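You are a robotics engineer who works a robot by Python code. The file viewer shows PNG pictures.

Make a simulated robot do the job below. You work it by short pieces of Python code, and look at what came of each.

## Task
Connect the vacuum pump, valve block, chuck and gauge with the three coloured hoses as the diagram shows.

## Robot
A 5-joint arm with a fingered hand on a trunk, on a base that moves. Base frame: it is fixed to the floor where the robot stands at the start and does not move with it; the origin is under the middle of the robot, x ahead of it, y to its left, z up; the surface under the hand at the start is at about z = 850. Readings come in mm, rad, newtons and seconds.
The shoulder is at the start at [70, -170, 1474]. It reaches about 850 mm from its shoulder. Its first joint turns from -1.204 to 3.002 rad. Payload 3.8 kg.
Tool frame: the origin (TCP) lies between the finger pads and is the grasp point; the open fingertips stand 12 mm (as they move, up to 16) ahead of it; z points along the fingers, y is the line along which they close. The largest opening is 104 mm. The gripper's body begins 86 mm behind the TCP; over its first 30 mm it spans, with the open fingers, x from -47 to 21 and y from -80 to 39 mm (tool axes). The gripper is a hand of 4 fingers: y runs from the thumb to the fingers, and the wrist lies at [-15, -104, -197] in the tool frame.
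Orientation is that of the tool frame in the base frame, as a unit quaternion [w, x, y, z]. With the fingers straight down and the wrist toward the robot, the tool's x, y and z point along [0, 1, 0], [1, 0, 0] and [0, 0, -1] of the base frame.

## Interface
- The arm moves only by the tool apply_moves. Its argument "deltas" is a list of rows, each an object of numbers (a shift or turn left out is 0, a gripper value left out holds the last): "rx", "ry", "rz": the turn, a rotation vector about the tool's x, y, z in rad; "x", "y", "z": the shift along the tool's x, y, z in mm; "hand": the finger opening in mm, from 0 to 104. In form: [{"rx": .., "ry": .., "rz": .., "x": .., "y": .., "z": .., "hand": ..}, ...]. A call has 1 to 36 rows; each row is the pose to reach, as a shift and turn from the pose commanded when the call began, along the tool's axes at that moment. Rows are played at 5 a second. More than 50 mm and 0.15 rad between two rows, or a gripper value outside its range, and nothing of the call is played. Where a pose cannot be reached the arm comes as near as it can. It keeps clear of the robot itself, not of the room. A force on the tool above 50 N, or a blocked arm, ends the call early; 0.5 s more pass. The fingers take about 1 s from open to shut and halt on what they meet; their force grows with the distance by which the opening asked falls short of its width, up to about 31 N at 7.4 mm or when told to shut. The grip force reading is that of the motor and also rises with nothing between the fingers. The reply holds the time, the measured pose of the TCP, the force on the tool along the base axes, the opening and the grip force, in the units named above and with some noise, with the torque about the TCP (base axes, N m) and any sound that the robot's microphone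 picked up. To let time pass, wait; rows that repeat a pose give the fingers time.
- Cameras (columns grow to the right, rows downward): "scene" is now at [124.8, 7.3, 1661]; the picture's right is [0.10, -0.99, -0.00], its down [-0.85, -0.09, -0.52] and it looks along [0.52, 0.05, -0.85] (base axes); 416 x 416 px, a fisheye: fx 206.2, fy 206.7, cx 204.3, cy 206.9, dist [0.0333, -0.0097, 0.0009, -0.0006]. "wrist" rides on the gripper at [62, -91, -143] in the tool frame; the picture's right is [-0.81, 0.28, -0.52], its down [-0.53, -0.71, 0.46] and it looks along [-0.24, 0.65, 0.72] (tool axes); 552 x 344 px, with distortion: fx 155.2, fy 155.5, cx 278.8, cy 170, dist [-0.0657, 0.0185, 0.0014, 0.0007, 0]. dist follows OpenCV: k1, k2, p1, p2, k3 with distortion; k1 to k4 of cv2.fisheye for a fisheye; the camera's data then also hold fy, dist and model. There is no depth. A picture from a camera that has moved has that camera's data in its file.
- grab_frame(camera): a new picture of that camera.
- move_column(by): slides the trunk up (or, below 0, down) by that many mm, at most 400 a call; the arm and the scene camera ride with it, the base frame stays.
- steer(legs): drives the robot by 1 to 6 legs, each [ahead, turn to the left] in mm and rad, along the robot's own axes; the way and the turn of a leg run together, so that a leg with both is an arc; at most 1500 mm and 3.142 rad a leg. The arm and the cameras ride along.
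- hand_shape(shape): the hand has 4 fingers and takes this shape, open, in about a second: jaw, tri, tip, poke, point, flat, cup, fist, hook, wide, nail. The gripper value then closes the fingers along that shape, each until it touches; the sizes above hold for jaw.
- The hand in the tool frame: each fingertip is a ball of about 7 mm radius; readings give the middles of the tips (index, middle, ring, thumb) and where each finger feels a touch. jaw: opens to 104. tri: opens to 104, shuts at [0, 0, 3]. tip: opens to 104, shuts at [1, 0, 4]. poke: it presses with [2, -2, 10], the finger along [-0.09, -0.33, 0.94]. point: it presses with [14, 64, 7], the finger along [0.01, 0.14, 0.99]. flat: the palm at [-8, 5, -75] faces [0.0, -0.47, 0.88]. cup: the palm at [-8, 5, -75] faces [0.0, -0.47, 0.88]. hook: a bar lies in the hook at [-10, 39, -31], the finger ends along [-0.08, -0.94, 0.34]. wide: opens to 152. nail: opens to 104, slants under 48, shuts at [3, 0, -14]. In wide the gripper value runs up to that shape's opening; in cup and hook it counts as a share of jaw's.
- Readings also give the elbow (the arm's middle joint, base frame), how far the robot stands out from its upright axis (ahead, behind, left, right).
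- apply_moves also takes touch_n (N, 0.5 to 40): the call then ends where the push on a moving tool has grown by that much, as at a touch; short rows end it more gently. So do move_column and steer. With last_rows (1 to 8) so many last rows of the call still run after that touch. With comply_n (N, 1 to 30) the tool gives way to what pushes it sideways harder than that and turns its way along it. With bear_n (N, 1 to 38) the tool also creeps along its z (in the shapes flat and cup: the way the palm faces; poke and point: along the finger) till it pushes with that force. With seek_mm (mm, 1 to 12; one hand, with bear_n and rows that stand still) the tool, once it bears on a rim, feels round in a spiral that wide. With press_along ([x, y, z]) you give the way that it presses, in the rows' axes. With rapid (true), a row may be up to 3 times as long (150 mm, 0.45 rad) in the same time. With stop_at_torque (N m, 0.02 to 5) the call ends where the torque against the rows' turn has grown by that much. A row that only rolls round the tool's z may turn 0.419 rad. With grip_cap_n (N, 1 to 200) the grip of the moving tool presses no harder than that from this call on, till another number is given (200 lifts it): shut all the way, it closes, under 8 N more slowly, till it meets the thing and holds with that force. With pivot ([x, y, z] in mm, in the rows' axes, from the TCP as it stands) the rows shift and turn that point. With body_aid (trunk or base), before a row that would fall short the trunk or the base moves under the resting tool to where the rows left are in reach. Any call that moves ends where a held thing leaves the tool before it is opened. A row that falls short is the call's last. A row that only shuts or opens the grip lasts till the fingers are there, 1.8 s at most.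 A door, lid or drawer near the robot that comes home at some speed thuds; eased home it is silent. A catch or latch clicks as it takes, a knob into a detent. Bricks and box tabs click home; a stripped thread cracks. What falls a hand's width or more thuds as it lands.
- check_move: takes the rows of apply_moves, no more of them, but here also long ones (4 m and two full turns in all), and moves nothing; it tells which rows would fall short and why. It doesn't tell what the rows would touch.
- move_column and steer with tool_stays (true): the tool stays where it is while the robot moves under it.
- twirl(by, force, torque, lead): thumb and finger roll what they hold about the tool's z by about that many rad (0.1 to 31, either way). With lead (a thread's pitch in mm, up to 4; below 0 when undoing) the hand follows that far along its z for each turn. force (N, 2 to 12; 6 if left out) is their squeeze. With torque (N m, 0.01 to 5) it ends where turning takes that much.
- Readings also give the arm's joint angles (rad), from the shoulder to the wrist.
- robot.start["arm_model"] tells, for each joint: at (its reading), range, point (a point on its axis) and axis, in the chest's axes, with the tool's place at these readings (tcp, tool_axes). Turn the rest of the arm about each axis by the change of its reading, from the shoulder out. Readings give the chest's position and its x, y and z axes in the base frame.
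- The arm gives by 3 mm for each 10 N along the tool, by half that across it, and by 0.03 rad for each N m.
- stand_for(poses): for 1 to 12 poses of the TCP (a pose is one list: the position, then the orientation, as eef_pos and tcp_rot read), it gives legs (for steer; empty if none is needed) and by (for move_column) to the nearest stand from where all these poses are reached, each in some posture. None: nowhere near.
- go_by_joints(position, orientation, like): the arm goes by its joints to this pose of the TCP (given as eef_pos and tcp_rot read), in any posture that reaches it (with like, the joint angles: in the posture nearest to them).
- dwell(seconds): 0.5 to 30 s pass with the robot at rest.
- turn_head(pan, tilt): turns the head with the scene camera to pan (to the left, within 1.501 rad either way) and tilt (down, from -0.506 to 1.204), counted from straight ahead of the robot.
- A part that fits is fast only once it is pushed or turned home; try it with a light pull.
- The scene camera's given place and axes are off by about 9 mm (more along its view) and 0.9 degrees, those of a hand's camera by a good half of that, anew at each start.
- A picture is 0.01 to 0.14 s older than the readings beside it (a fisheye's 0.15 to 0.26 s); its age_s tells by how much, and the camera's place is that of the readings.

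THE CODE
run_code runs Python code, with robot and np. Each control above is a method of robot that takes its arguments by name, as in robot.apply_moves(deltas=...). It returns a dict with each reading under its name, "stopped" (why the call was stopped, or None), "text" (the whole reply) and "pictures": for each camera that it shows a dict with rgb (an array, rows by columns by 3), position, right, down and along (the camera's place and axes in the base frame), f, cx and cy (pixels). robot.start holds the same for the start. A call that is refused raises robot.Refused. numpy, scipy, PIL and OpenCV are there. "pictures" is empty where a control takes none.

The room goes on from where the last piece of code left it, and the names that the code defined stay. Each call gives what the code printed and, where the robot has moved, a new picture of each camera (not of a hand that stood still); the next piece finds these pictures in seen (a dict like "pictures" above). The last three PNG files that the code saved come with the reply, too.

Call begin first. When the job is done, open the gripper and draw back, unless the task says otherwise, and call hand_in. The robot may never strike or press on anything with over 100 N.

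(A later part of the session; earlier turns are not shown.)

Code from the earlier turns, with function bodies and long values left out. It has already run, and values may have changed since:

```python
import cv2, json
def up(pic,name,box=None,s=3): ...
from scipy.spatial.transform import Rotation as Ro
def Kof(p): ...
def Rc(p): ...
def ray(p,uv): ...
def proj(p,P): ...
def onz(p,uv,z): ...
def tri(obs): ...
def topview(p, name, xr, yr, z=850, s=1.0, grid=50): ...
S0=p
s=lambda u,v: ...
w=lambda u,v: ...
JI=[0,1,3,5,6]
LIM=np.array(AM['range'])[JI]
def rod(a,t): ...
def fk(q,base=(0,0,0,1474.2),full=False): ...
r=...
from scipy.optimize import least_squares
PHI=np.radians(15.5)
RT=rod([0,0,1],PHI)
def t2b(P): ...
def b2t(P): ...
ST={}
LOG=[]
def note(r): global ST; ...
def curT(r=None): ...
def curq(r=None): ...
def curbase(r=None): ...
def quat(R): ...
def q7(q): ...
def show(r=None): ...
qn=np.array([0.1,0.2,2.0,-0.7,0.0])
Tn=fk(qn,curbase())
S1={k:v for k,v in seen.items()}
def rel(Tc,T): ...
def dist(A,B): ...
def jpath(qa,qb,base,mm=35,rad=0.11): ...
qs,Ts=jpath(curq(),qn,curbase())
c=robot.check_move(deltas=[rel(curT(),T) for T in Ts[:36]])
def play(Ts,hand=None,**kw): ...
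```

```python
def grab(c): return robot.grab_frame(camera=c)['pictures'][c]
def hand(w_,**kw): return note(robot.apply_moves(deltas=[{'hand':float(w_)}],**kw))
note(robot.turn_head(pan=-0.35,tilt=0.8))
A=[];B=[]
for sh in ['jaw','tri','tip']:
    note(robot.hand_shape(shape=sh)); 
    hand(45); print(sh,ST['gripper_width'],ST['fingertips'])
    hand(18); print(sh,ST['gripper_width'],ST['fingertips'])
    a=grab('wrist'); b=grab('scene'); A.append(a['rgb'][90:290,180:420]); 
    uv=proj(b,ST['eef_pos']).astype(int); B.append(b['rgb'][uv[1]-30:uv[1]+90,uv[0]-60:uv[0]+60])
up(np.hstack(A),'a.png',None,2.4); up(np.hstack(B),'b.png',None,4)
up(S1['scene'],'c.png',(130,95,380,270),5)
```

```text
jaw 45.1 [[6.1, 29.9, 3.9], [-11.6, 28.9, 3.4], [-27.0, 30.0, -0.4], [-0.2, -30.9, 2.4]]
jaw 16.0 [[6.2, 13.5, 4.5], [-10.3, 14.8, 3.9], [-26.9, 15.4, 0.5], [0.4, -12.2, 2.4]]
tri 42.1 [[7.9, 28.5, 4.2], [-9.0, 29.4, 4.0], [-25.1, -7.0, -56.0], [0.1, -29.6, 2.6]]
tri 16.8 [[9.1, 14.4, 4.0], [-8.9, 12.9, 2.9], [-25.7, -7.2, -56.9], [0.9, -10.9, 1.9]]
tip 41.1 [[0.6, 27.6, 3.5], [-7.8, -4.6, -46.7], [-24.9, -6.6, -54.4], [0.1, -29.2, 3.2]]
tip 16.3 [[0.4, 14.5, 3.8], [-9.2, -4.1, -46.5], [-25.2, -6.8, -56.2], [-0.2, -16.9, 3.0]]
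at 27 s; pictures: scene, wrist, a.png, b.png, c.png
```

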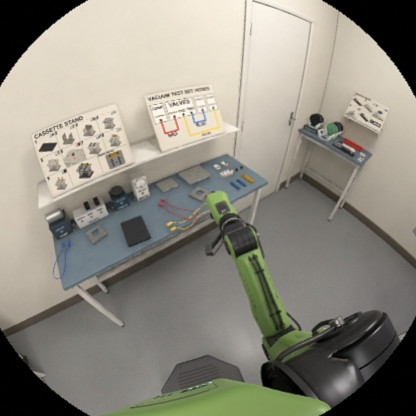

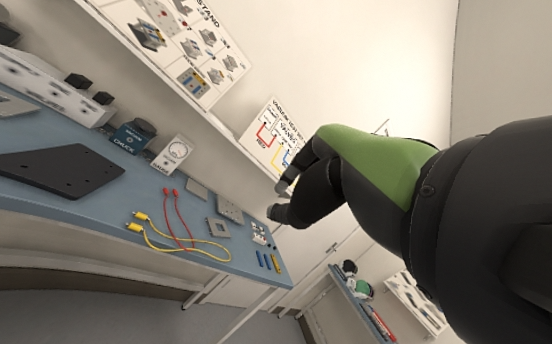

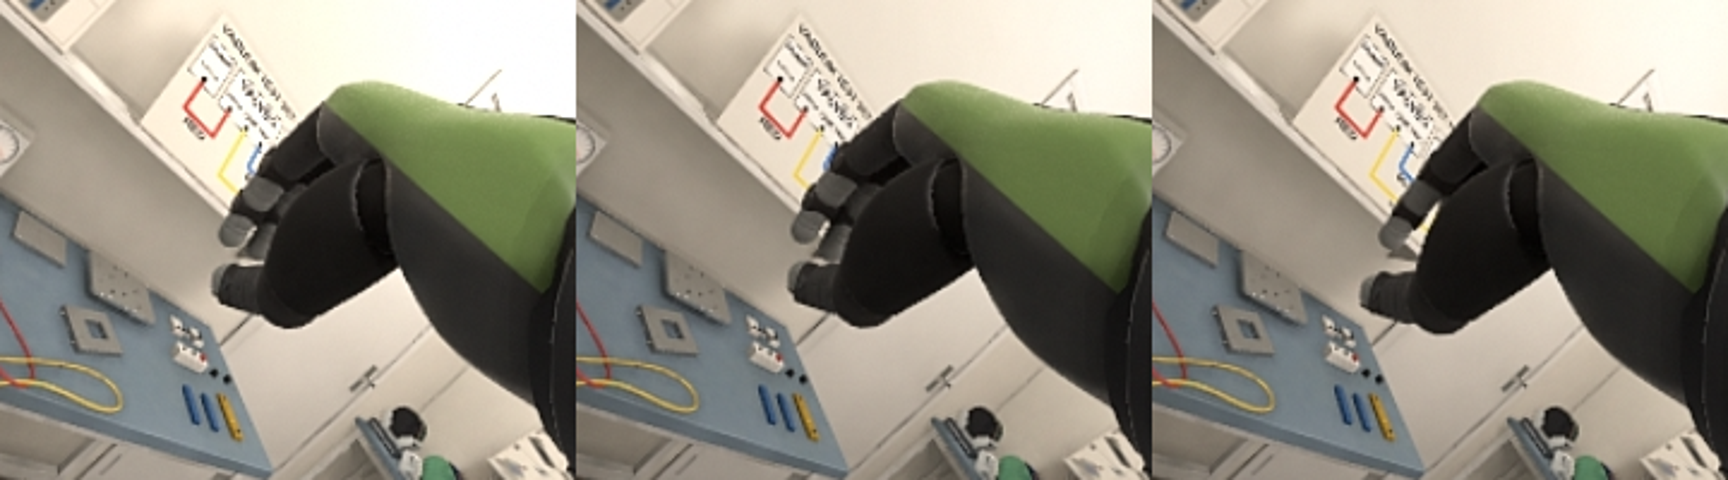

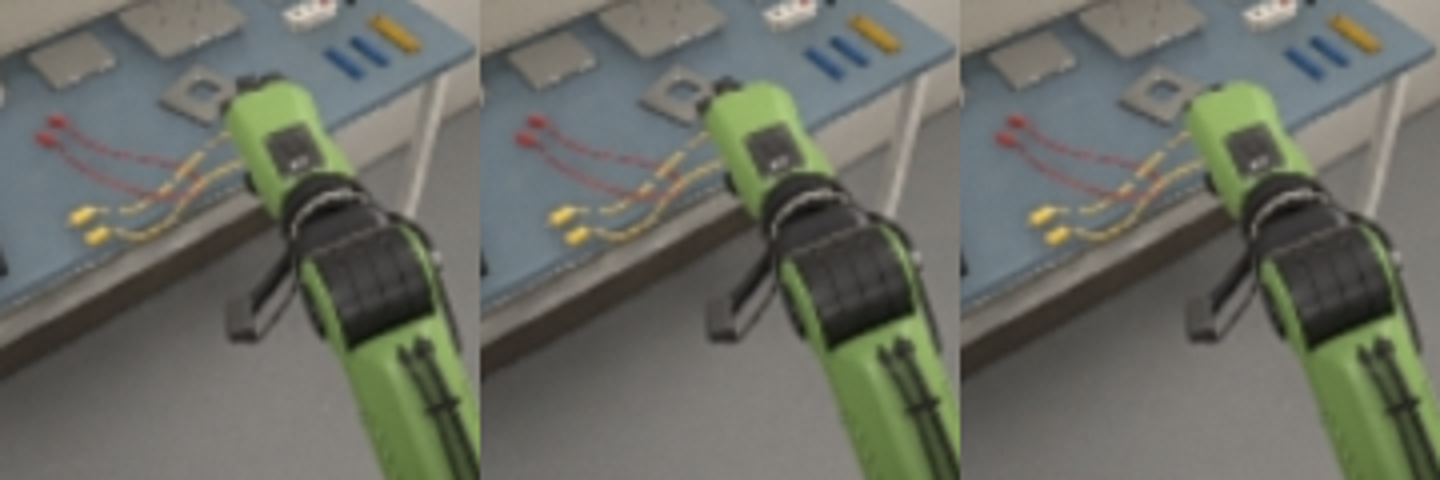

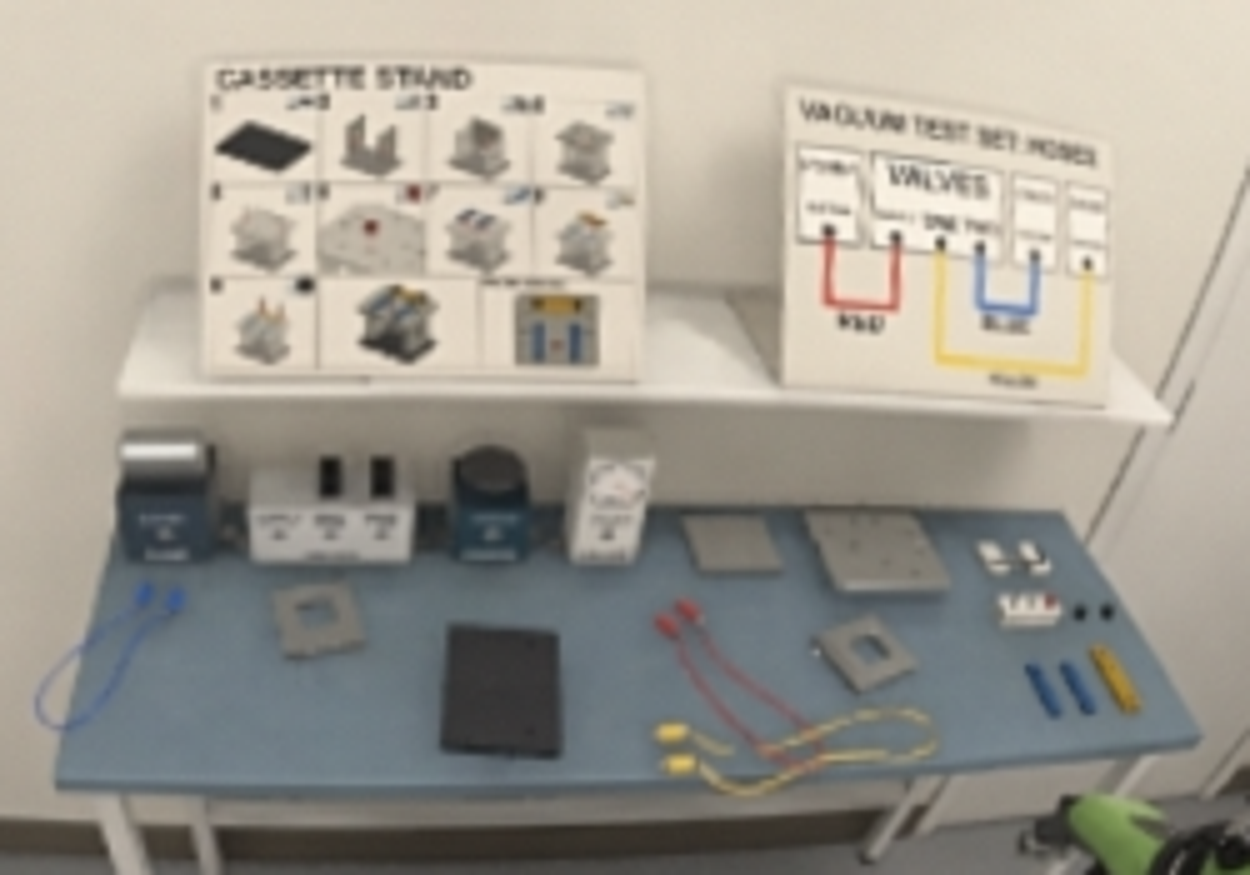

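```python
s1=lambda u,v:(130+u/5-.4,95+v/5-.4)
for n,a,b in [('shelfL',s(63,500),s1(119,390)),('shelfR',s(1160,385),s1(1172,418)),('tabFL',s(105,862),s1(57,778)),('tabFR',s(1166,675),s1(1199,738)),('tabBR',s(1035,440),s1(1060,512)),('gauge',s(597,525),s1(607,534)),('chuck',s(481,540),s1(490,534)),('two',s(374,556),s1(382,534)),('one',s(323,563),s1(330,534)),('sup',s(272,571),s1(280,534)),('pump',s(167,589),s1(165,534)),('gaugetop',s(598,457),s1(617,456)),('blueA',s(158,653),s1(145,593)),('blueB',s(188,653),s1(176,600))]:
    X,e=tri([(S0['scene'],a),(S1['scene'],b)]); print(n,b2t(X),e)
```

```text
shelfL [ 647.92  329.79 1138.42] [array([0.9, 0.7]), array([-0.6, -0.7])]
shelfR [ 656.54 -885.97 1132.31] [array([-0.5,  0.3]), array([ 0.4, -0.3])]
tabFL [402.59 405.99 834.77] [array([1.1, 0.5]), array([-0.9, -0.7])]
tabFR [ 405.57 -961.79  825.76] [array([-0.,  0.]), array([ 0., -0.])]
tabBR [ 851.19 -972.68  817.76] [array([-0.3,  0.1]), array([ 0.3, -0.1])]
gauge [ 737.79 -206.12  866.31] [array([0.4, 0.1]), array([-0.3, -0.1])]
chuck [739.86 -62.23 864.48] [array([0.4, 0.1]), array([-0.3, -0.1])]
two [734.1   68.59 870.13] [array([0.5, 0.2]), array([-0.3, -0.2])]
one [734.43 131.13 870.48] [array([0.6, 0.2]), array([-0.4, -0.3])]
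sup [725.93 191.24 879.61] [array([0.9, 0.4]), array([-0.6, -0.5])]
pump [724.92 328.5  880.25] [array([0.6, 0.3]), array([-0.4, -0.3])]
gaugetop [ 748.92 -203.41  976.72] [array([0.4, 0.1]), array([-0.3, -0.1])]
blueA [652.89 345.72 852.42] [array([0.6, 0.3]), array([-0.4, -0.4])]
blueB [654.98 311.01 839.09] [array([0.6, 0.3]), array([-0.5, -0.4])]
at 27 s; pictures: none, as the robot has not moved
```

```python
ZT=850.
BOX={'table':([398,-965,800],[860,405,ZT]),'shelf':([630,-900,1125],[900,340,1500]),
     'inst':([718,-250,ZT],[900,400,ZT+140]),'wall':([850,-3000,0],[2000,3000,3000])}
def sdbox(P,b):
    lo,hi=np.array(b[0],float),np.array(b[1],float); d=np.maximum(lo-P,P-hi)
    return np.linalg.norm(np.maximum(d,0),axis=-1)+np.minimum(d.max(axis=-1),0)
HS=np.array([[62,-91,-143,24],[40,-85,-160,20],[-15,-104,-197,50],[-13,-70,-152,42],[-12,-30,-110,42],[-12,15,-85,36],[5,35,-50,17],[-25,35,-50,20],[0,-45,-65,22],[0,-25,-25,13]],float)
def spheres(q,bt):
    T,pts=fk(q,bt,True)
    S=[np.r_[T[:3,:3]@h[:3]+T[:3,3],h[3]] for h in HS]
    for a in np.linspace(0,1,5): S.append(np.r_[pts[3]*(1-a)+pts[2]*a,50+10*a])
    for a in [.33,.66]: S.append(np.r_[pts[2]*(1-a)+pts[1]*a,65])
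    return T,np.array(S)
def clear(q,bt):
    T,S=spheres(q,bt)
    return {k:float((sdbox(S[:,:3],b)-S[:,3]).min()) for k,b in BOX.items()}
def cb(r=None):
    b=curbase(r); c=b2t([b[0],b[1],0]); return np.array([c[0],c[1],b[2]-PHI,b[3]])
def Tt2b(T): O=T.copy(); O[:3]=RT@T[:3]; return O
def Tb2t(T): O=T.copy(); O[:3]=RT.T@T[:3]; return O
def Rgrasp(al,th,roll=0,pitch=0):
    p_=np.array([np.cos(al)*np.cos(pitch),np.sin(al)*np.cos(pitch),np.sin(pitch)]); y=np.array([np.sin(al),-np.cos(al),0]); y=rod(p_,roll)@y; n=np.cross(p_,y)
    return np.c_[p_*np.cos(th)-n*np.sin(th),y,p_*np.sin(th)+n*np.cos(th)]
def rollof(R,th):
    p_=R@np.array([np.cos(th),0,np.sin(th)]); al=np.arctan2(p_[1],p_[0]); y0=np.array([np.sin(al),-np.cos(al),0]); n0=np.cross(p_,y0)
    return np.degrees([al,np.arcsin(p_[2]),np.arctan2(R[:,1]@n0,R[:,1]@y0)])
def plan(P,al,th,rollw=1.,roll=0,fix=None,seeds=12,umax=90,margin=25,rng=np.random.default_rng(0),verbose=True):
    P=np.array(P,float); pt=np.array([np.cos(th),0,np.sin(th)]); Rd=Rgrasp(al,th,roll); fix=fix or {}
    def res(x):
        q=x[:5]; bt=np.array([x[5]*500,x[6]*500,x[7],x[8]*500]); T,S=spheres(q,bt)
        r=[(T[:3,3]-P),(T[:3,:3]@pt-Rd@pt)*300,(T[:3,1]-Rd[:,1])*rollw*100]
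        for k,b in BOX.items():
            d=sdbox(S[:,:3],b)-S[:,3]; m=np.full(len(d),float(margin))
            if k in('table','inst'): m[6:10]=-10; m[4:6]=5
            r.append(np.maximum(m-d,0)*.5)
        r.append([max(bt[0]-umax,0),max(bt[1]-800,0),max(bt[3]-1470,0),max(1150-bt[3],0)])
        r.append(np.maximum(LIM[:,0]+.25-q,0)*50); r.append(np.maximum(q-LIM[:,1]+.25,0)*50)
        r.append([(q[2]-1.4)*2,q[3]*1,bt[2]*2])
        r.append([(bt[k]-v)*(300 if k==2 else 1) for k,v in fix.items()])
        return np.concatenate(r)
    out=[]
    for i in range(seeds):
        q=np.array([rng.uniform(-.5,1),rng.uniform(0,2.2),rng.uniform(.8,2),rng.uniform(-1,1),rng.uniform(-2,2)])
        x=np.r_[q,0,(P[1]+170)/500,rng.uniform(-.7,.7),1300/500]
        o=least_squares(res,x,max_nfev=40); x=o.x; bt=np.array([x[5]*500,x[6]*500,x[7],x[8]*500])
        if not any(np.abs(x[:5]-a[1]).max()<.15 for a in out): out.append((o.cost,x[:5],bt))
    out.sort(key=lambda a:a[0])
    if verbose:
        for c,q,bt in out[:2]:
            T=fk(q,bt); print('  c%.1f'%c,'q',q,'base %.0f %.0f %.0f z%.0f'%(bt[0],bt[1],np.degrees(bt[2]),bt[3]),'al,pit,roll',rollof(T[:3,:3],th),{k:round(v) for k,v in clear(q,bt).items()})
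    return out
import time; t0=time.time()
D=np.radians
for th in [20,35]:
    print('theta',th)
    for n,P,al in [('red',(610,-255,860),25),('yel',(450,-226,860),85),('blue',(655,312,860),-15),('right',(550,0,860),-90),('back',(550,0,860),180)]:
        print(n); plan(P,D(al),D(th),seeds=5)
    for n,P in [('gauge',(695,-200,895))]:
        print(n); plan(P,0,D(th),rollw=.05,seeds=5); plan(P,0,D(th),rollw=1,seeds=5)
print(time.time()-t0)
```

```text
theta 20
red
  c0.4 q [ 0.08  0.51  1.25 -0.81  1.38] base 90 187 2 z1412 al,pit,roll [25.  0. -0.] {'table': 20, 'shelf': 96, 'inst': 96, 'wall': 219}
  c33.9 q [-0.94 -0.    0.27 -0.06 -2.6 ] base 90 -74 -220 z1470 al,pit,roll [25.02  0.03 -0.04] {'table': 20, 'shelf': 97, 'inst': 96, 'wall': 220}
yel
  c0.1 q [-0.87  1.57  1.47  0.29  1.89] base 44 255 3 z1276 al,pit,roll [85. -0. -0.] {'table': 20, 'shelf': 217, 'inst': 217, 'wall': 349}
  c0.1 q [-0.8   1.91  1.47  0.3   2.24] base -68 225 3 z1172 al,pit,roll [85. -0. -0.] {'table': 20, 'shelf': 217, 'inst': 217, 'wall': 349}
blue
  c1276.6 q [-1.7   0.82  0.92  0.27 -2.08] base 92 802 79 z1249 al,pit,roll [-13.99   1.35  16.88] {'table': 16, 'shelf': 39, 'inst': 43, 'wall': 158}
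  c2816.7 q [-0.91 -1.39  0.16  1.23 -0.92] base 115 414 -89 z1151 al,pit,roll [-13.54   2.95   6.56] {'table': 22, 'shelf': 78, 'inst': 55, 'wall': 179}
right
  c5.6 q [ 0.82  1.04  0.28 -1.78  2.57] base 90 633 19 z1196 al,pit,roll [-89.97   0.04   0.18] {'table': 20, 'shelf': 23, 'inst': 32, 'wall': 146}
  c245.5 q [-1.3   1.86  0.59  1.76  0.92] base 91 -467 114 z1148 al,pit,roll [-90.18  -0.18  -1.16] {'table': 18, 'shelf': 12, 'inst': 28, 'wall': 145}
back
  c3.6 q [-0.91  1.84  0.97  1.18  1.64] base -119 -69 61 z1150 al,pit,roll [179.99  -0.01  -0.16] {'table': 20, 'shelf': 24, 'inst': 50, 'wall': 169}
  c484.3 q [ 0.64 -0.62  0.81 -1.83 -1.4 ] base 95 10 -25 z1294 al,pit,roll [-179.96   -0.78   10.31] {'table': 20, 'shelf': 20, 'inst': 65, 'wall': 177}
gauge
  c17.3 q [-0.87  2.06  1.34  0.75 -1.96] base 77 103 14 z1150 al,pit,roll [-0.01  0.02 70.89] {'table': 4, 'shelf': 24, 'inst': 19, 'wall': 122}
  c17.6 q [-0.86  2.05  1.35  0.58 -1.74] base -21 -61 30 z1150 al,pit,roll [-0.01  0.02 70.9 ] {'table': 4, 'shelf': 24, 'inst': 19, 'wall': 122}
  c59.6 q [ 0.31  0.75  1.15 -1.21  1.71] base 90 329 10 z1317 al,pit,roll [ 0.11  0.43 -3.22] {'table': 49, 'shelf': 15, 'inst': 20, 'wall': 125}
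  c801.6 q [-1.58  0.95  0.28  0.62 -2.48] base 93 425 66 z1150 al,pit,roll [1.4  2.39 4.14] {'table': 52, 'shelf': 12, 'inst': 26, 'wall': 137}
theta 35
red
  c0.1 q [-0.76  1.41  1.35 -0.3   2.75] base 90 315 12 z1268 al,pit,roll [25.    0.   -0.01] {'table': 17, 'shelf': 118, 'inst': 108, 'wall': 230}
  c0.2 q [ 0.09  0.37  1.3  -0.6   1.36] base 90 159 -6 z1400 al,pit,roll [25.  0. -0.] {'table': 17, 'shelf': 118, 'inst': 108, 'wall': 230}
yel
  c0.1 q [-0.77  1.57  1.51  0.43  2.1 ] base 2 191 4 z1230 al,pit,roll [85. -0. -0.] {'table': 17, 'shelf': 228, 'inst': 218, 'wall': 349}
  c0.1 q [-0.71  1.74  1.51  0.43  2.28] base -57 179 5 z1165 al,pit,roll [85. -0. -0.] {'table': 17, 'shelf': 228, 'inst': 218, 'wall': 349}
blue
  c1.1 q [ 0.05  0.85  1.33 -1.3   2.35] base 43 800 18 z1285 al,pit,roll [-15.    -0.01   0.03] {'table': 17, 'shelf': 107, 'inst': 50, 'wall': 178}
  c535.8 q [-1.21  0.33  0.23  0.28 -2.2 ] base 96 801 99 z1296 al,pit,roll [-13.15   2.21  12.67] {'table': 6, 'shelf': 79, 'inst': 67, 'wall': 199}
right
  c7.6 q [ 0.4   0.39  0.56 -1.76 -2.76] base 90 282 27 z1463 al,pit,roll [-89.92  -0.02   1.21] {'table': 16, 'shelf': 24, 'inst': 23, 'wall': 150}
  c7.6 q [ 0.62  1.06  0.46 -1.76  2.75] base 90 669 19 z1180 al,pit,roll [-89.92  -0.03   1.18] {'table': 16, 'shelf': 52, 'inst': 23, 'wall': 150}
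back
  c99.5 q [-0.91  1.66  0.76  1.41  1.87] base -101 -165 77 z1150 al,pit,roll [179.65  -0.89   1.95] {'table': 20, 'shelf': 24, 'inst': 11, 'wall': 134}
  c108.4 q [ 2.45  2.32  0.28 -1.76 -1.38] base 31 -334 133 z1295 al,pit,roll [179.66  -0.9    2.08] {'table': 20, 'shelf': 27, 'inst': 11, 'wall': 134}
gauge
  c0.6 q [ 0.27  0.72  1.19 -0.98  1.85] base 90 341 5 z1314 al,pit,roll [ 0.    0.   -0.03] {'table': 52, 'shelf': 48, 'inst': 24, 'wall': 156}
  c0.6 q [ 0.09  0.79  1.22 -0.95  2.07] base 90 312 12 z1350 al,pit,roll [ 0.01  0.01 -0.01] {'table': 52, 'shelf': 48, 'inst': 24, 'wall': 156}
  c0.6 q [ 0.24  0.73  1.2  -0.97  1.89] base 90 335 7 z1322 al,pit,roll [0. 0. 0.] {'table': 52, 'shelf': 48, 'inst': 24, 'wall': 156}
  c0.8 q [ 0.64  0.58  1.08 -1.06  1.48] base 89 403 -6 z1223 al,pit,roll [0.01 0.   0.01] {'table': 52, 'shelf': 48, 'inst': 24, 'wall': 156}
23.246769428253174
at 27 s; pictures: none, as the robot has not moved
```

```python
def wrap(a): return (a+np.pi)%(2*np.pi)-np.pi
def simlegs(bt,legs,n=12):
    out=[]; u,v,h,z=bt
    for a,t in legs:
        for k in range(n):
            h+=t/n/2; u+=a/n*np.cos(h); v+=a/n*np.sin(h); h+=t/n/2; out.append(np.array([u,v,h,z]))
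    return out
def baseclear(b):
    u,v=b[:2]
    return dict(leg=np.hypot(u-417,v-362)-335,cab=1215-v-330,edge=398-u-275)
def legs_to(u,v,h,back=None):
    b=cb(); d=np.array([u,v])-b[:2]; L=np.linalg.norm(d); a=np.arctan2(d[1],d[0])
    if back is None: back=abs(wrap(a-b[2]))>np.pi/2
    if back: a=wrap(a+np.pi); L=-L
    return [[0,float(wrap(a-b[2]))],[float(L),0],[0,float(wrap(h-a))]]
def checklegs(legs,q=None):
    q=curq() if q is None else q; m={}
    for b in simlegs(cb(),legs):
        for k,v in {**clear(q,b),**baseclear(b)}.items(): m[k]=min(m.get(k,1e9),v)
    return {k:round(v) for k,v in m.items()}
def movej(qb,mm=35,rad=.11,hand=None,minc=8,**kw):
    qs,Ts=jpath(curq(),np.array(qb,float),curbase(),mm,rad); m={}
    for q in qs:
        for k,v in clear(q,cb()).items(): m[k]=min(m.get(k,1e9),v)
    if min(m.values())<minc: print('NOT MOVED, clearance',m); return None
    return play(Ts,hand=hand,**kw)
qT=np.array([-0.45,0.45,1.9,-0.7,1.0])
print(fk(qT,(60,200,0,1472)),clear(qT,(60,200,0,1472)))
note(robot.hand_shape(shape='tri'))
movej(qT); show()
L=legs_to(60,200,0); print(L,checklegs(L))
```

```text
[[  0.48   0.85   0.24 440.9 ]
 [  0.83  -0.53   0.2  -92.87]
 [  0.29   0.1   -0.95 942.  ]
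 [  0.     0.     0.     1.  ]] {'table': 100.25553223854479, 'shelf': 191.51327108692524, 'inst': 239.9907208696631, 'wall': 371.9505627048066}
t 30.3 stop: None | tcp(t) [ -41.92 -293.37  942.5 ] F(t) [ 0.45  0.5  -0.5 ] M [0.01 0.03 0.01] w 102.4 gf 0.0 | q [-0.46  0.45  1.9  -0.7   1.01] base(t) [-329.25   91.41] hd -15.5 z 1472.8
[[0, 0.5425802748593185], [404.1085371312377, 0], [0, -0.2720542408001978]] {'table': 101, 'shelf': 130, 'inst': 171, 'wall': 303, 'leg': 57, 'cab': 685, 'edge': 63}
at 30 s; pictures: scene, wrist
```

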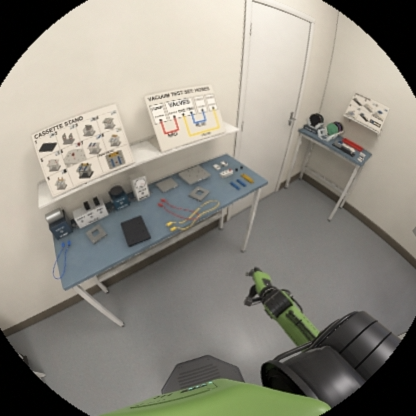

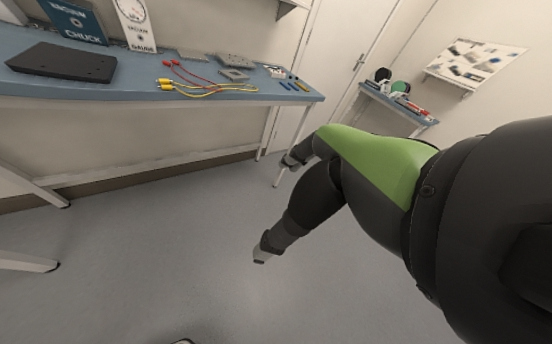

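```python
note(robot.steer(legs=L)); show()
note(robot.turn_head(pan=-0.25,tilt=0.95))
```

```text
t 35.5 stop: None | tcp(t) [446.86 -90.51 942.5 ] F(t) [-0.5  -0.69 -0.3 ] M [-0.01  0.    0.  ] w 102.4 gf 0.1 | q [-0.45  0.45  1.9  -0.7   1.  ] base(t) [ 67.19 203.75] hd -0.0 z 1472.6
at 37 s; pictures: scene, wrist
```

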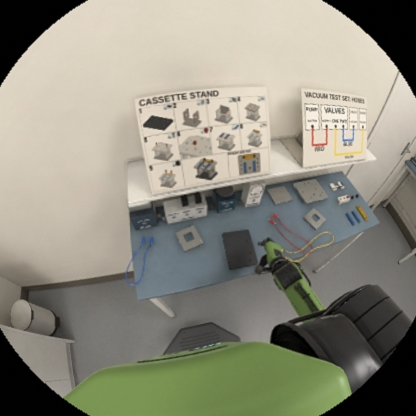

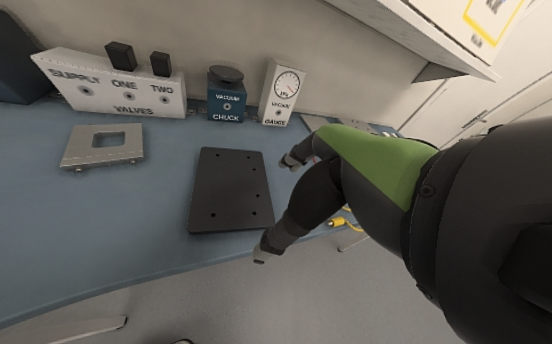

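```python
VW=[]
def tpic(p):
    o=dict(p)
    for k in ['position','right','down','along']: o[k]=b2t(p[k])
    return o
def snap(n=4,cam='wrist',tag=''):
    ps=[grab(cam) for i in range(n)]
    o=tpic(ps[-1]); o['rgb']=np.mean([a['rgb'].astype(np.float32) for a in ps],0).round().astype(np.uint8)
    o['position']=b2t(np.mean([a['position'] for a in ps],0))
    o['T']=Tb2t(curT()); o['base']=cb(); o['tag']=tag; o['cam']=cam; o['q']=curq(); VW.append(o); return o
CAMP=np.array([62,-91,-143.]); CAMA=np.array([-.24,.65,.72]); CAMR=np.array([-.81,.28,-.52]); CAMD=np.array([-.53,-.71,.46])
def ikgen(f,q0=None,bt=None,margin=25):
    bt=cb() if bt is None else bt; q0=curq() if q0 is None else q0
    def res(q):
        T,S=spheres(q,bt); r=[f(T)]
        for k,b in BOX.items(): r.append(np.maximum(margin-(sdbox(S[:,:3],b)-S[:,3]),0))
        r.append(np.maximum(LIM[:,0]+.1-q,0)*500); r.append(np.maximum(q-LIM[:,1]+.1,0)*500); r.append((q-q0)*.3)
        return np.concatenate(r)
    o=least_squares(res,q0,max_nfev=100); return o.x,o.cost
def iklook(C,X,ztcp=915,q0=None):
    C=np.array(C,float);X=np.array(X,float); dd=CAMA-0.35*CAMR; dd/=np.linalg.norm(dd)
    def f(T):
        c=T[:3,:3]@CAMP+T[:3,3]; d=X-c; d/=np.linalg.norm(d)
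        return np.r_[(c-C)*.5,(T[:3,:3]@dd-d)*100,max(ztcp-T[2,3],0)*2,max(T[0,3]-650,0)*2]
    q,c=ikgen(f,q0); T=fk(q,cb()); print('look q',q,'cam',T[:3,:3]@CAMP+T[:3,3],'tcp',T[:3,3],'c%.0f'%c,{k:round(v) for k,v in clear(q,cb()).items()}); return q
hand(20)
note(robot.dwell(seconds=.5)); snap(tag='v0')
QS=[]
for C,X in [((520,-150,1020),(610,-260,855)),((380,-170,1030),(450,-280,855)),((540,-190,960),(730,-190,890)),((540,-40,960),(730,-80,890)),((540,120,970),(730,120,890))]:
    QS.append(iklook(C,X))
```

```text
look q [ 0.32  0.45  1.02 -0.76 -0.42] cam [ 517.7  -158.92 1024.5 ] tcp [ 608.54 -283.8   931.09] c21 {'table': 93, 'shelf': 50, 'inst': 48, 'wall': 178}
look q [-0.22  0.68  1.55 -0.95  0.17] cam [ 380.   -170.04 1030.03] tcp [ 436.1  -311.95  933.65] c0 {'table': 95, 'shelf': 164, 'inst': 215, 'wall': 345}
look q [0.38 0.44 0.41 0.47 0.43] cam [ 514.99 -165.22  969.84] tcp [ 651.44 -269.64  914.59] c241 {'table': 55, 'shelf': 101, 'inst': 54, 'wall': 184}
look q [0.14 0.3  1.01 0.07 0.28] cam [506.97 -49.29 979.35] tcp [ 652.39 -134.07  914.24] c223 {'table': 58, 'shelf': 96, 'inst': 47, 'wall': 179}
look q [ 0.09 -0.    1.15 -0.    0.1 ] cam [499.24 113.19 987.7 ] tcp [652.64  52.98 914.1 ] c274 {'table': 58, 'shelf': 98, 'inst': 45, 'wall': 177}
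at 39 s; pictures: scene, wrist
```

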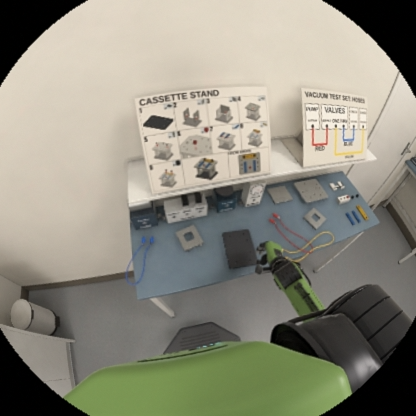

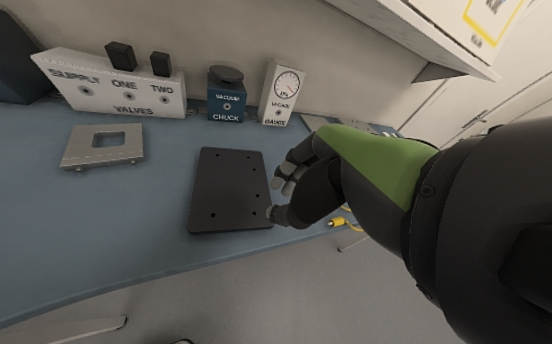

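```python
for i in [1,0,2,3,4]:
    movej(QS[i],mm=25,rad=.08); note(robot.dwell(seconds=.5)); show(); snap(tag='v%d'%(i+1))
    if ST['stopped']: break
up(VW[1],'a.png',None,2.5); up(VW[2],'b.png',None,2.5); up(VW[3],'c.png',None,2.5)
```

```text
t 42.5 stop: None | tcp(t) [ 436.41 -311.56  932.9 ] F(t) [ 0.41 -0.01 -0.5 ] M [0.01 0.02 0.  ] w 19.8 gf 0.1 | q [-0.22  0.68  1.55 -0.96  0.17] base(t) [ 67.35 203.19] hd 0.0 z 1472.8
t 45.4 stop: None | tcp(t) [ 608.48 -283.83  930.6 ] F(t) [0.49 0.28 0.  ] M [0.01 0.01 0.  ] w 19.8 gf 0.1 | q [ 0.32  0.45  1.03 -0.76 -0.43] base(t) [ 66.39 203.46] hd 0.0 z 1473.8
t 50.0 stop: None | tcp(t) [ 650.66 -270.94  917.4 ] F(t) [0.75 0.1  0.2 ] M [-0.01 -0.02 -0.01] w 19.8 gf 0.1 | q [0.36 0.45 0.45 0.45 0.44] base(t) [ 66.48 203.43] hd 0.0 z 1473.8
t 52.1 stop: None | tcp(t) [ 653.72 -133.04  915.1 ] F(t) [-0.13  0.66 -0.3 ] M [ 0.01  0.01 -0.02] w 19.8 gf 0.0 | q [0.13 0.3  1.02 0.06 0.28] base(t) [ 66.86 202.91] hd 0.0 z 1472.3
t 55.1 stop: None | tcp(t) [650.63  53.37 913.9 ] F(t) [ 0.5  -0.45 -0.3 ] M [ 0.01  0.01 -0.02] w 19.8 gf 0.1 | q [ 0.08 -0.    1.16  0.01  0.1 ] base(t) [ 67.05 202.86] hd 0.0 z 1472.3
at 55 s; pictures: scene, wrist, a.png, b.png, c.png
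```

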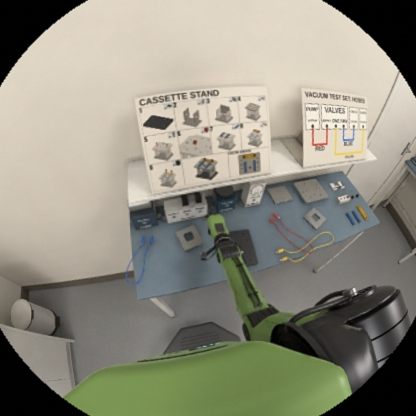

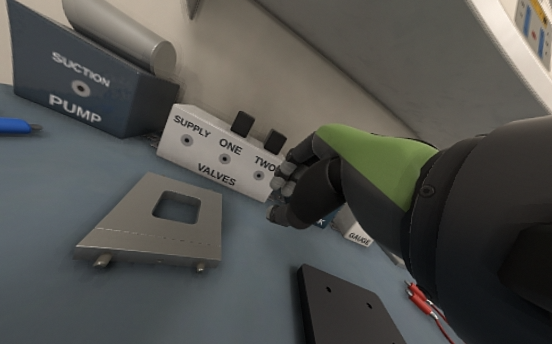

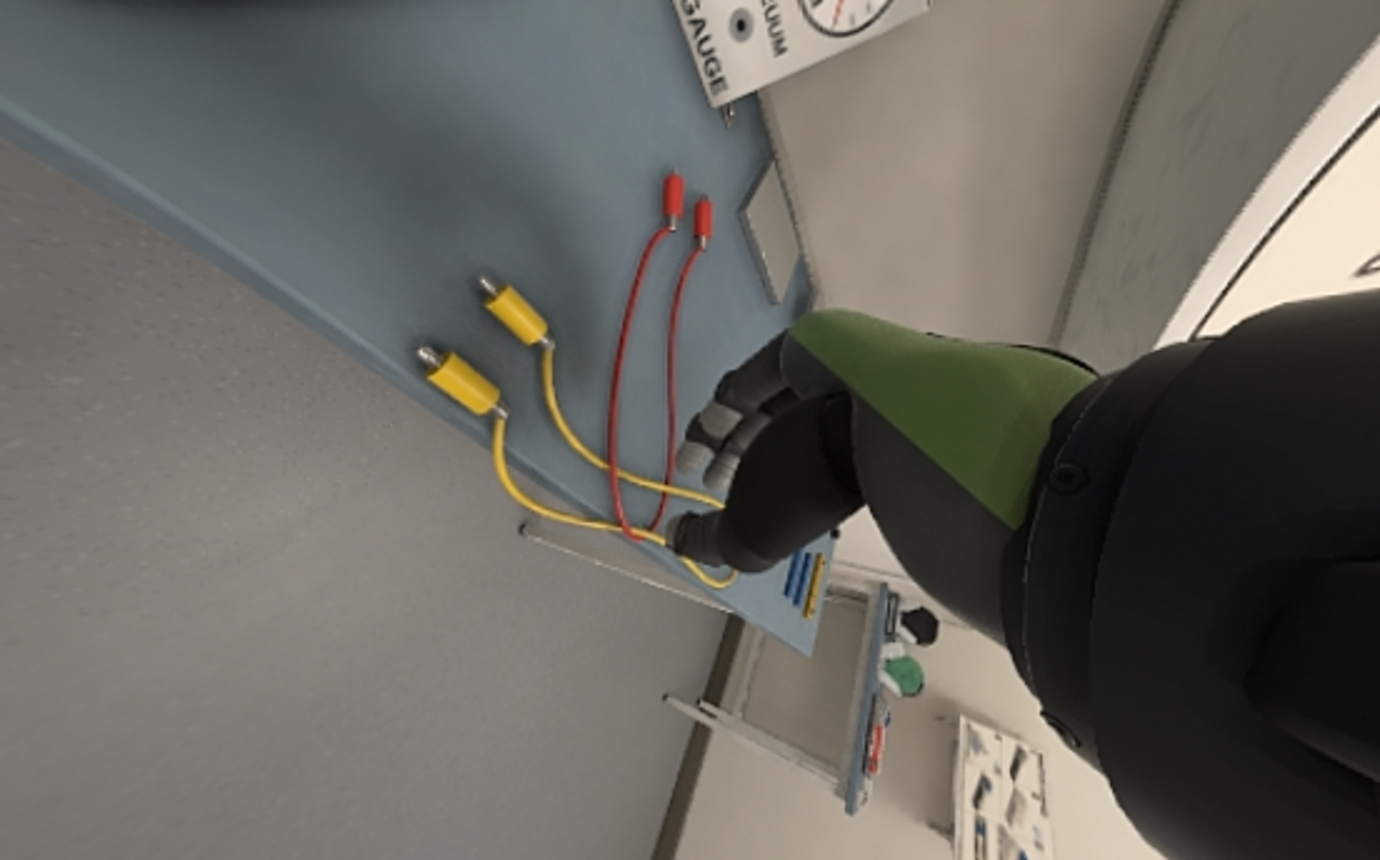

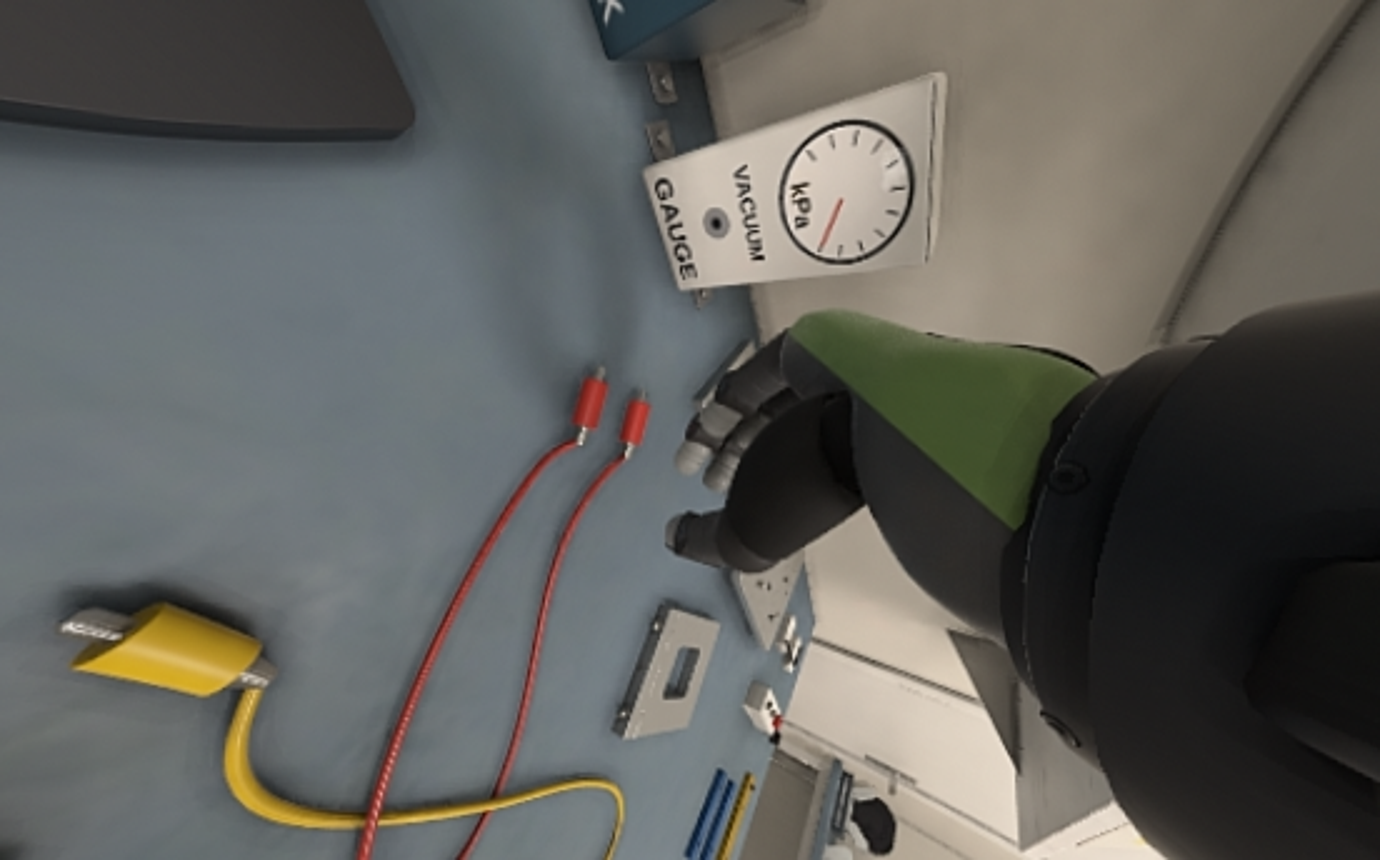

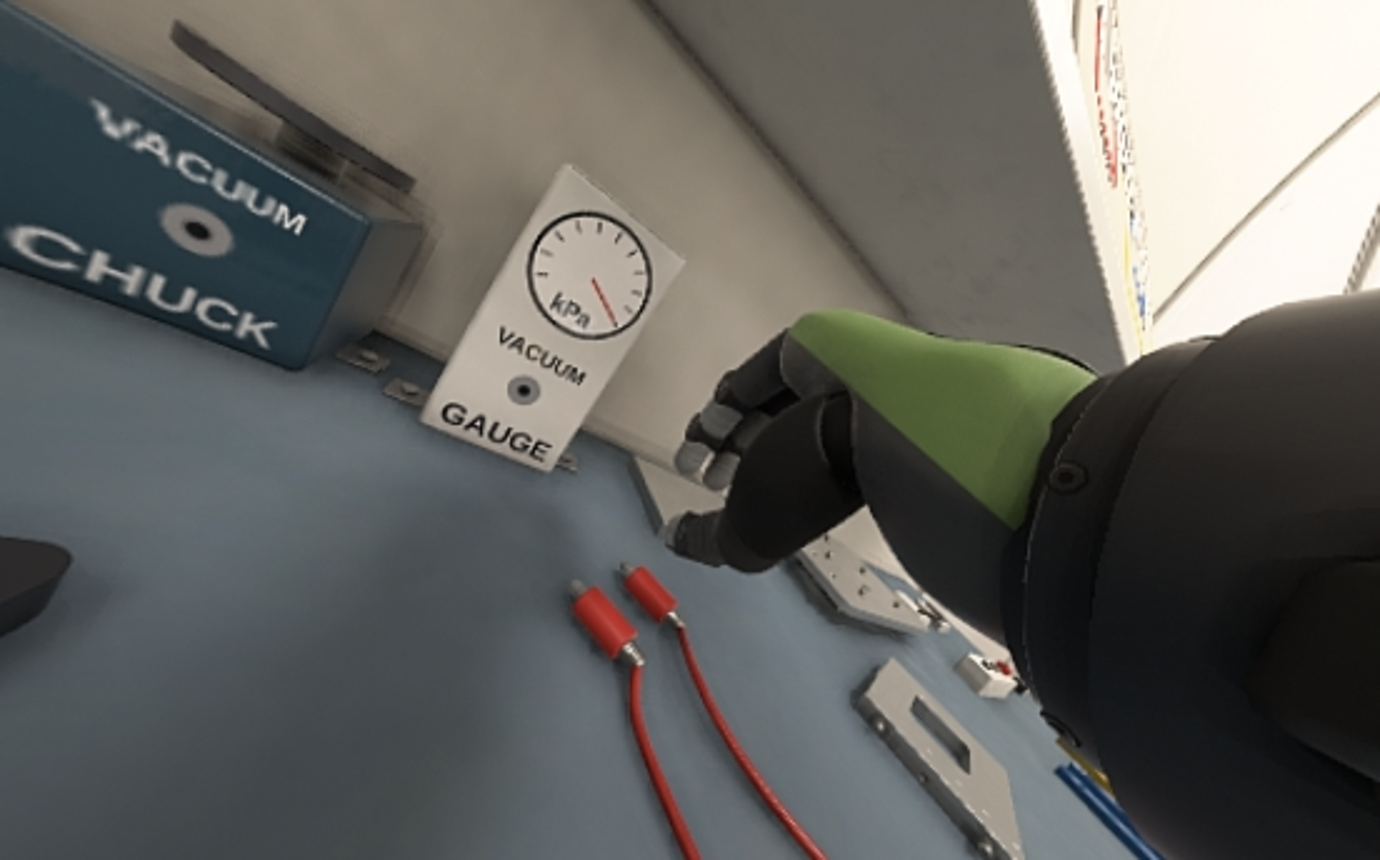

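```python
def blob(p,uv,r=4):
    g=cv2.cvtColor(p['rgb'],cv2.COLOR_RGB2GRAY).astype(np.float32)
    g=cv2.GaussianBlur(g,(0,0),.6); u0,v0=int(round(uv[0])),int(round(uv[1]))
    W=g[v0-r:v0+r+1,u0-r:u0+r+1]; iy,ix=np.unravel_index(W.argmin(),W.shape); u0+=ix-r; v0+=iy-r
    S=8; R=4; big=cv2.resize(g[v0-R:v0+R+1,u0-R:u0+R+1],None,fx=S,fy=S,interpolation=cv2.INTER_CUBIC)
    mn=big[(R-1)*S:(R+2)*S,(R-1)*S:(R+2)*S].min(); th=mn+.45*(np.median(big)-mn)
    n,lab=cv2.connectedComponents((big<th).astype(np.uint8)); m=lab==lab[R*S+S//2,R*S+S//2]
    wgt=(th-big)*m; yy,xx=np.mgrid[:big.shape[0],:big.shape[1]]
    return np.array([u0-R+((xx*wgt).sum()/wgt.sum()+.5)/S-.5,v0-R+((yy*wgt).sum()/wgt.sum()+.5)/S-.5])
OBS={'gauge':[(0,(279,113)),(1,w(741,24)),(2,w(716,223)),(3,w(523,390))],
     'chuck':[(0,(227,107)),(3,w(197,230))],
     'two':[(0,(159,97)),(5,(259,175))],'one':[(0,(131,96)),(5,(225,158))],'sup':[(0,(86,91)),(5,(187,140))]}
for k in OBS:
    OBS[k]=[(i,blob(VW[i],uv,3)) for i,uv in OBS[k]]
    X,e=tri([(VW[i],uv) for i,uv in OBS[k]]); print(k,X,e)
up(VW[4],'a.png',None,2.5); up(VW[0],'b.png',(0,20,330,260),4); up(VW[1],'c.png',(190,150,310,250),10)
```

```text
gauge [ 747.91 -195.1   891.41] [array([0.1, 0.4]), array([ 0.3, -1. ]), array([ 0.7, -0.1]), array([0.1, 0.8])]
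chuck [739.73 -54.22 895.34] [array([-0.1,  0.2]), array([ 0.6, -0.3])]
two [722.68  76.87 901.52] [array([0.7, 1.7]), array([ 0.4, -2.1])]
one [733.98 134.89 895.96] [array([0.8, 1.3]), array([ 0.2, -1.5])]
sup [736.8  196.98 894.54] [array([1.6, 1.4]), array([-0.1, -1.6])]
at 55 s; pictures: a.png, b.png, c.png
```

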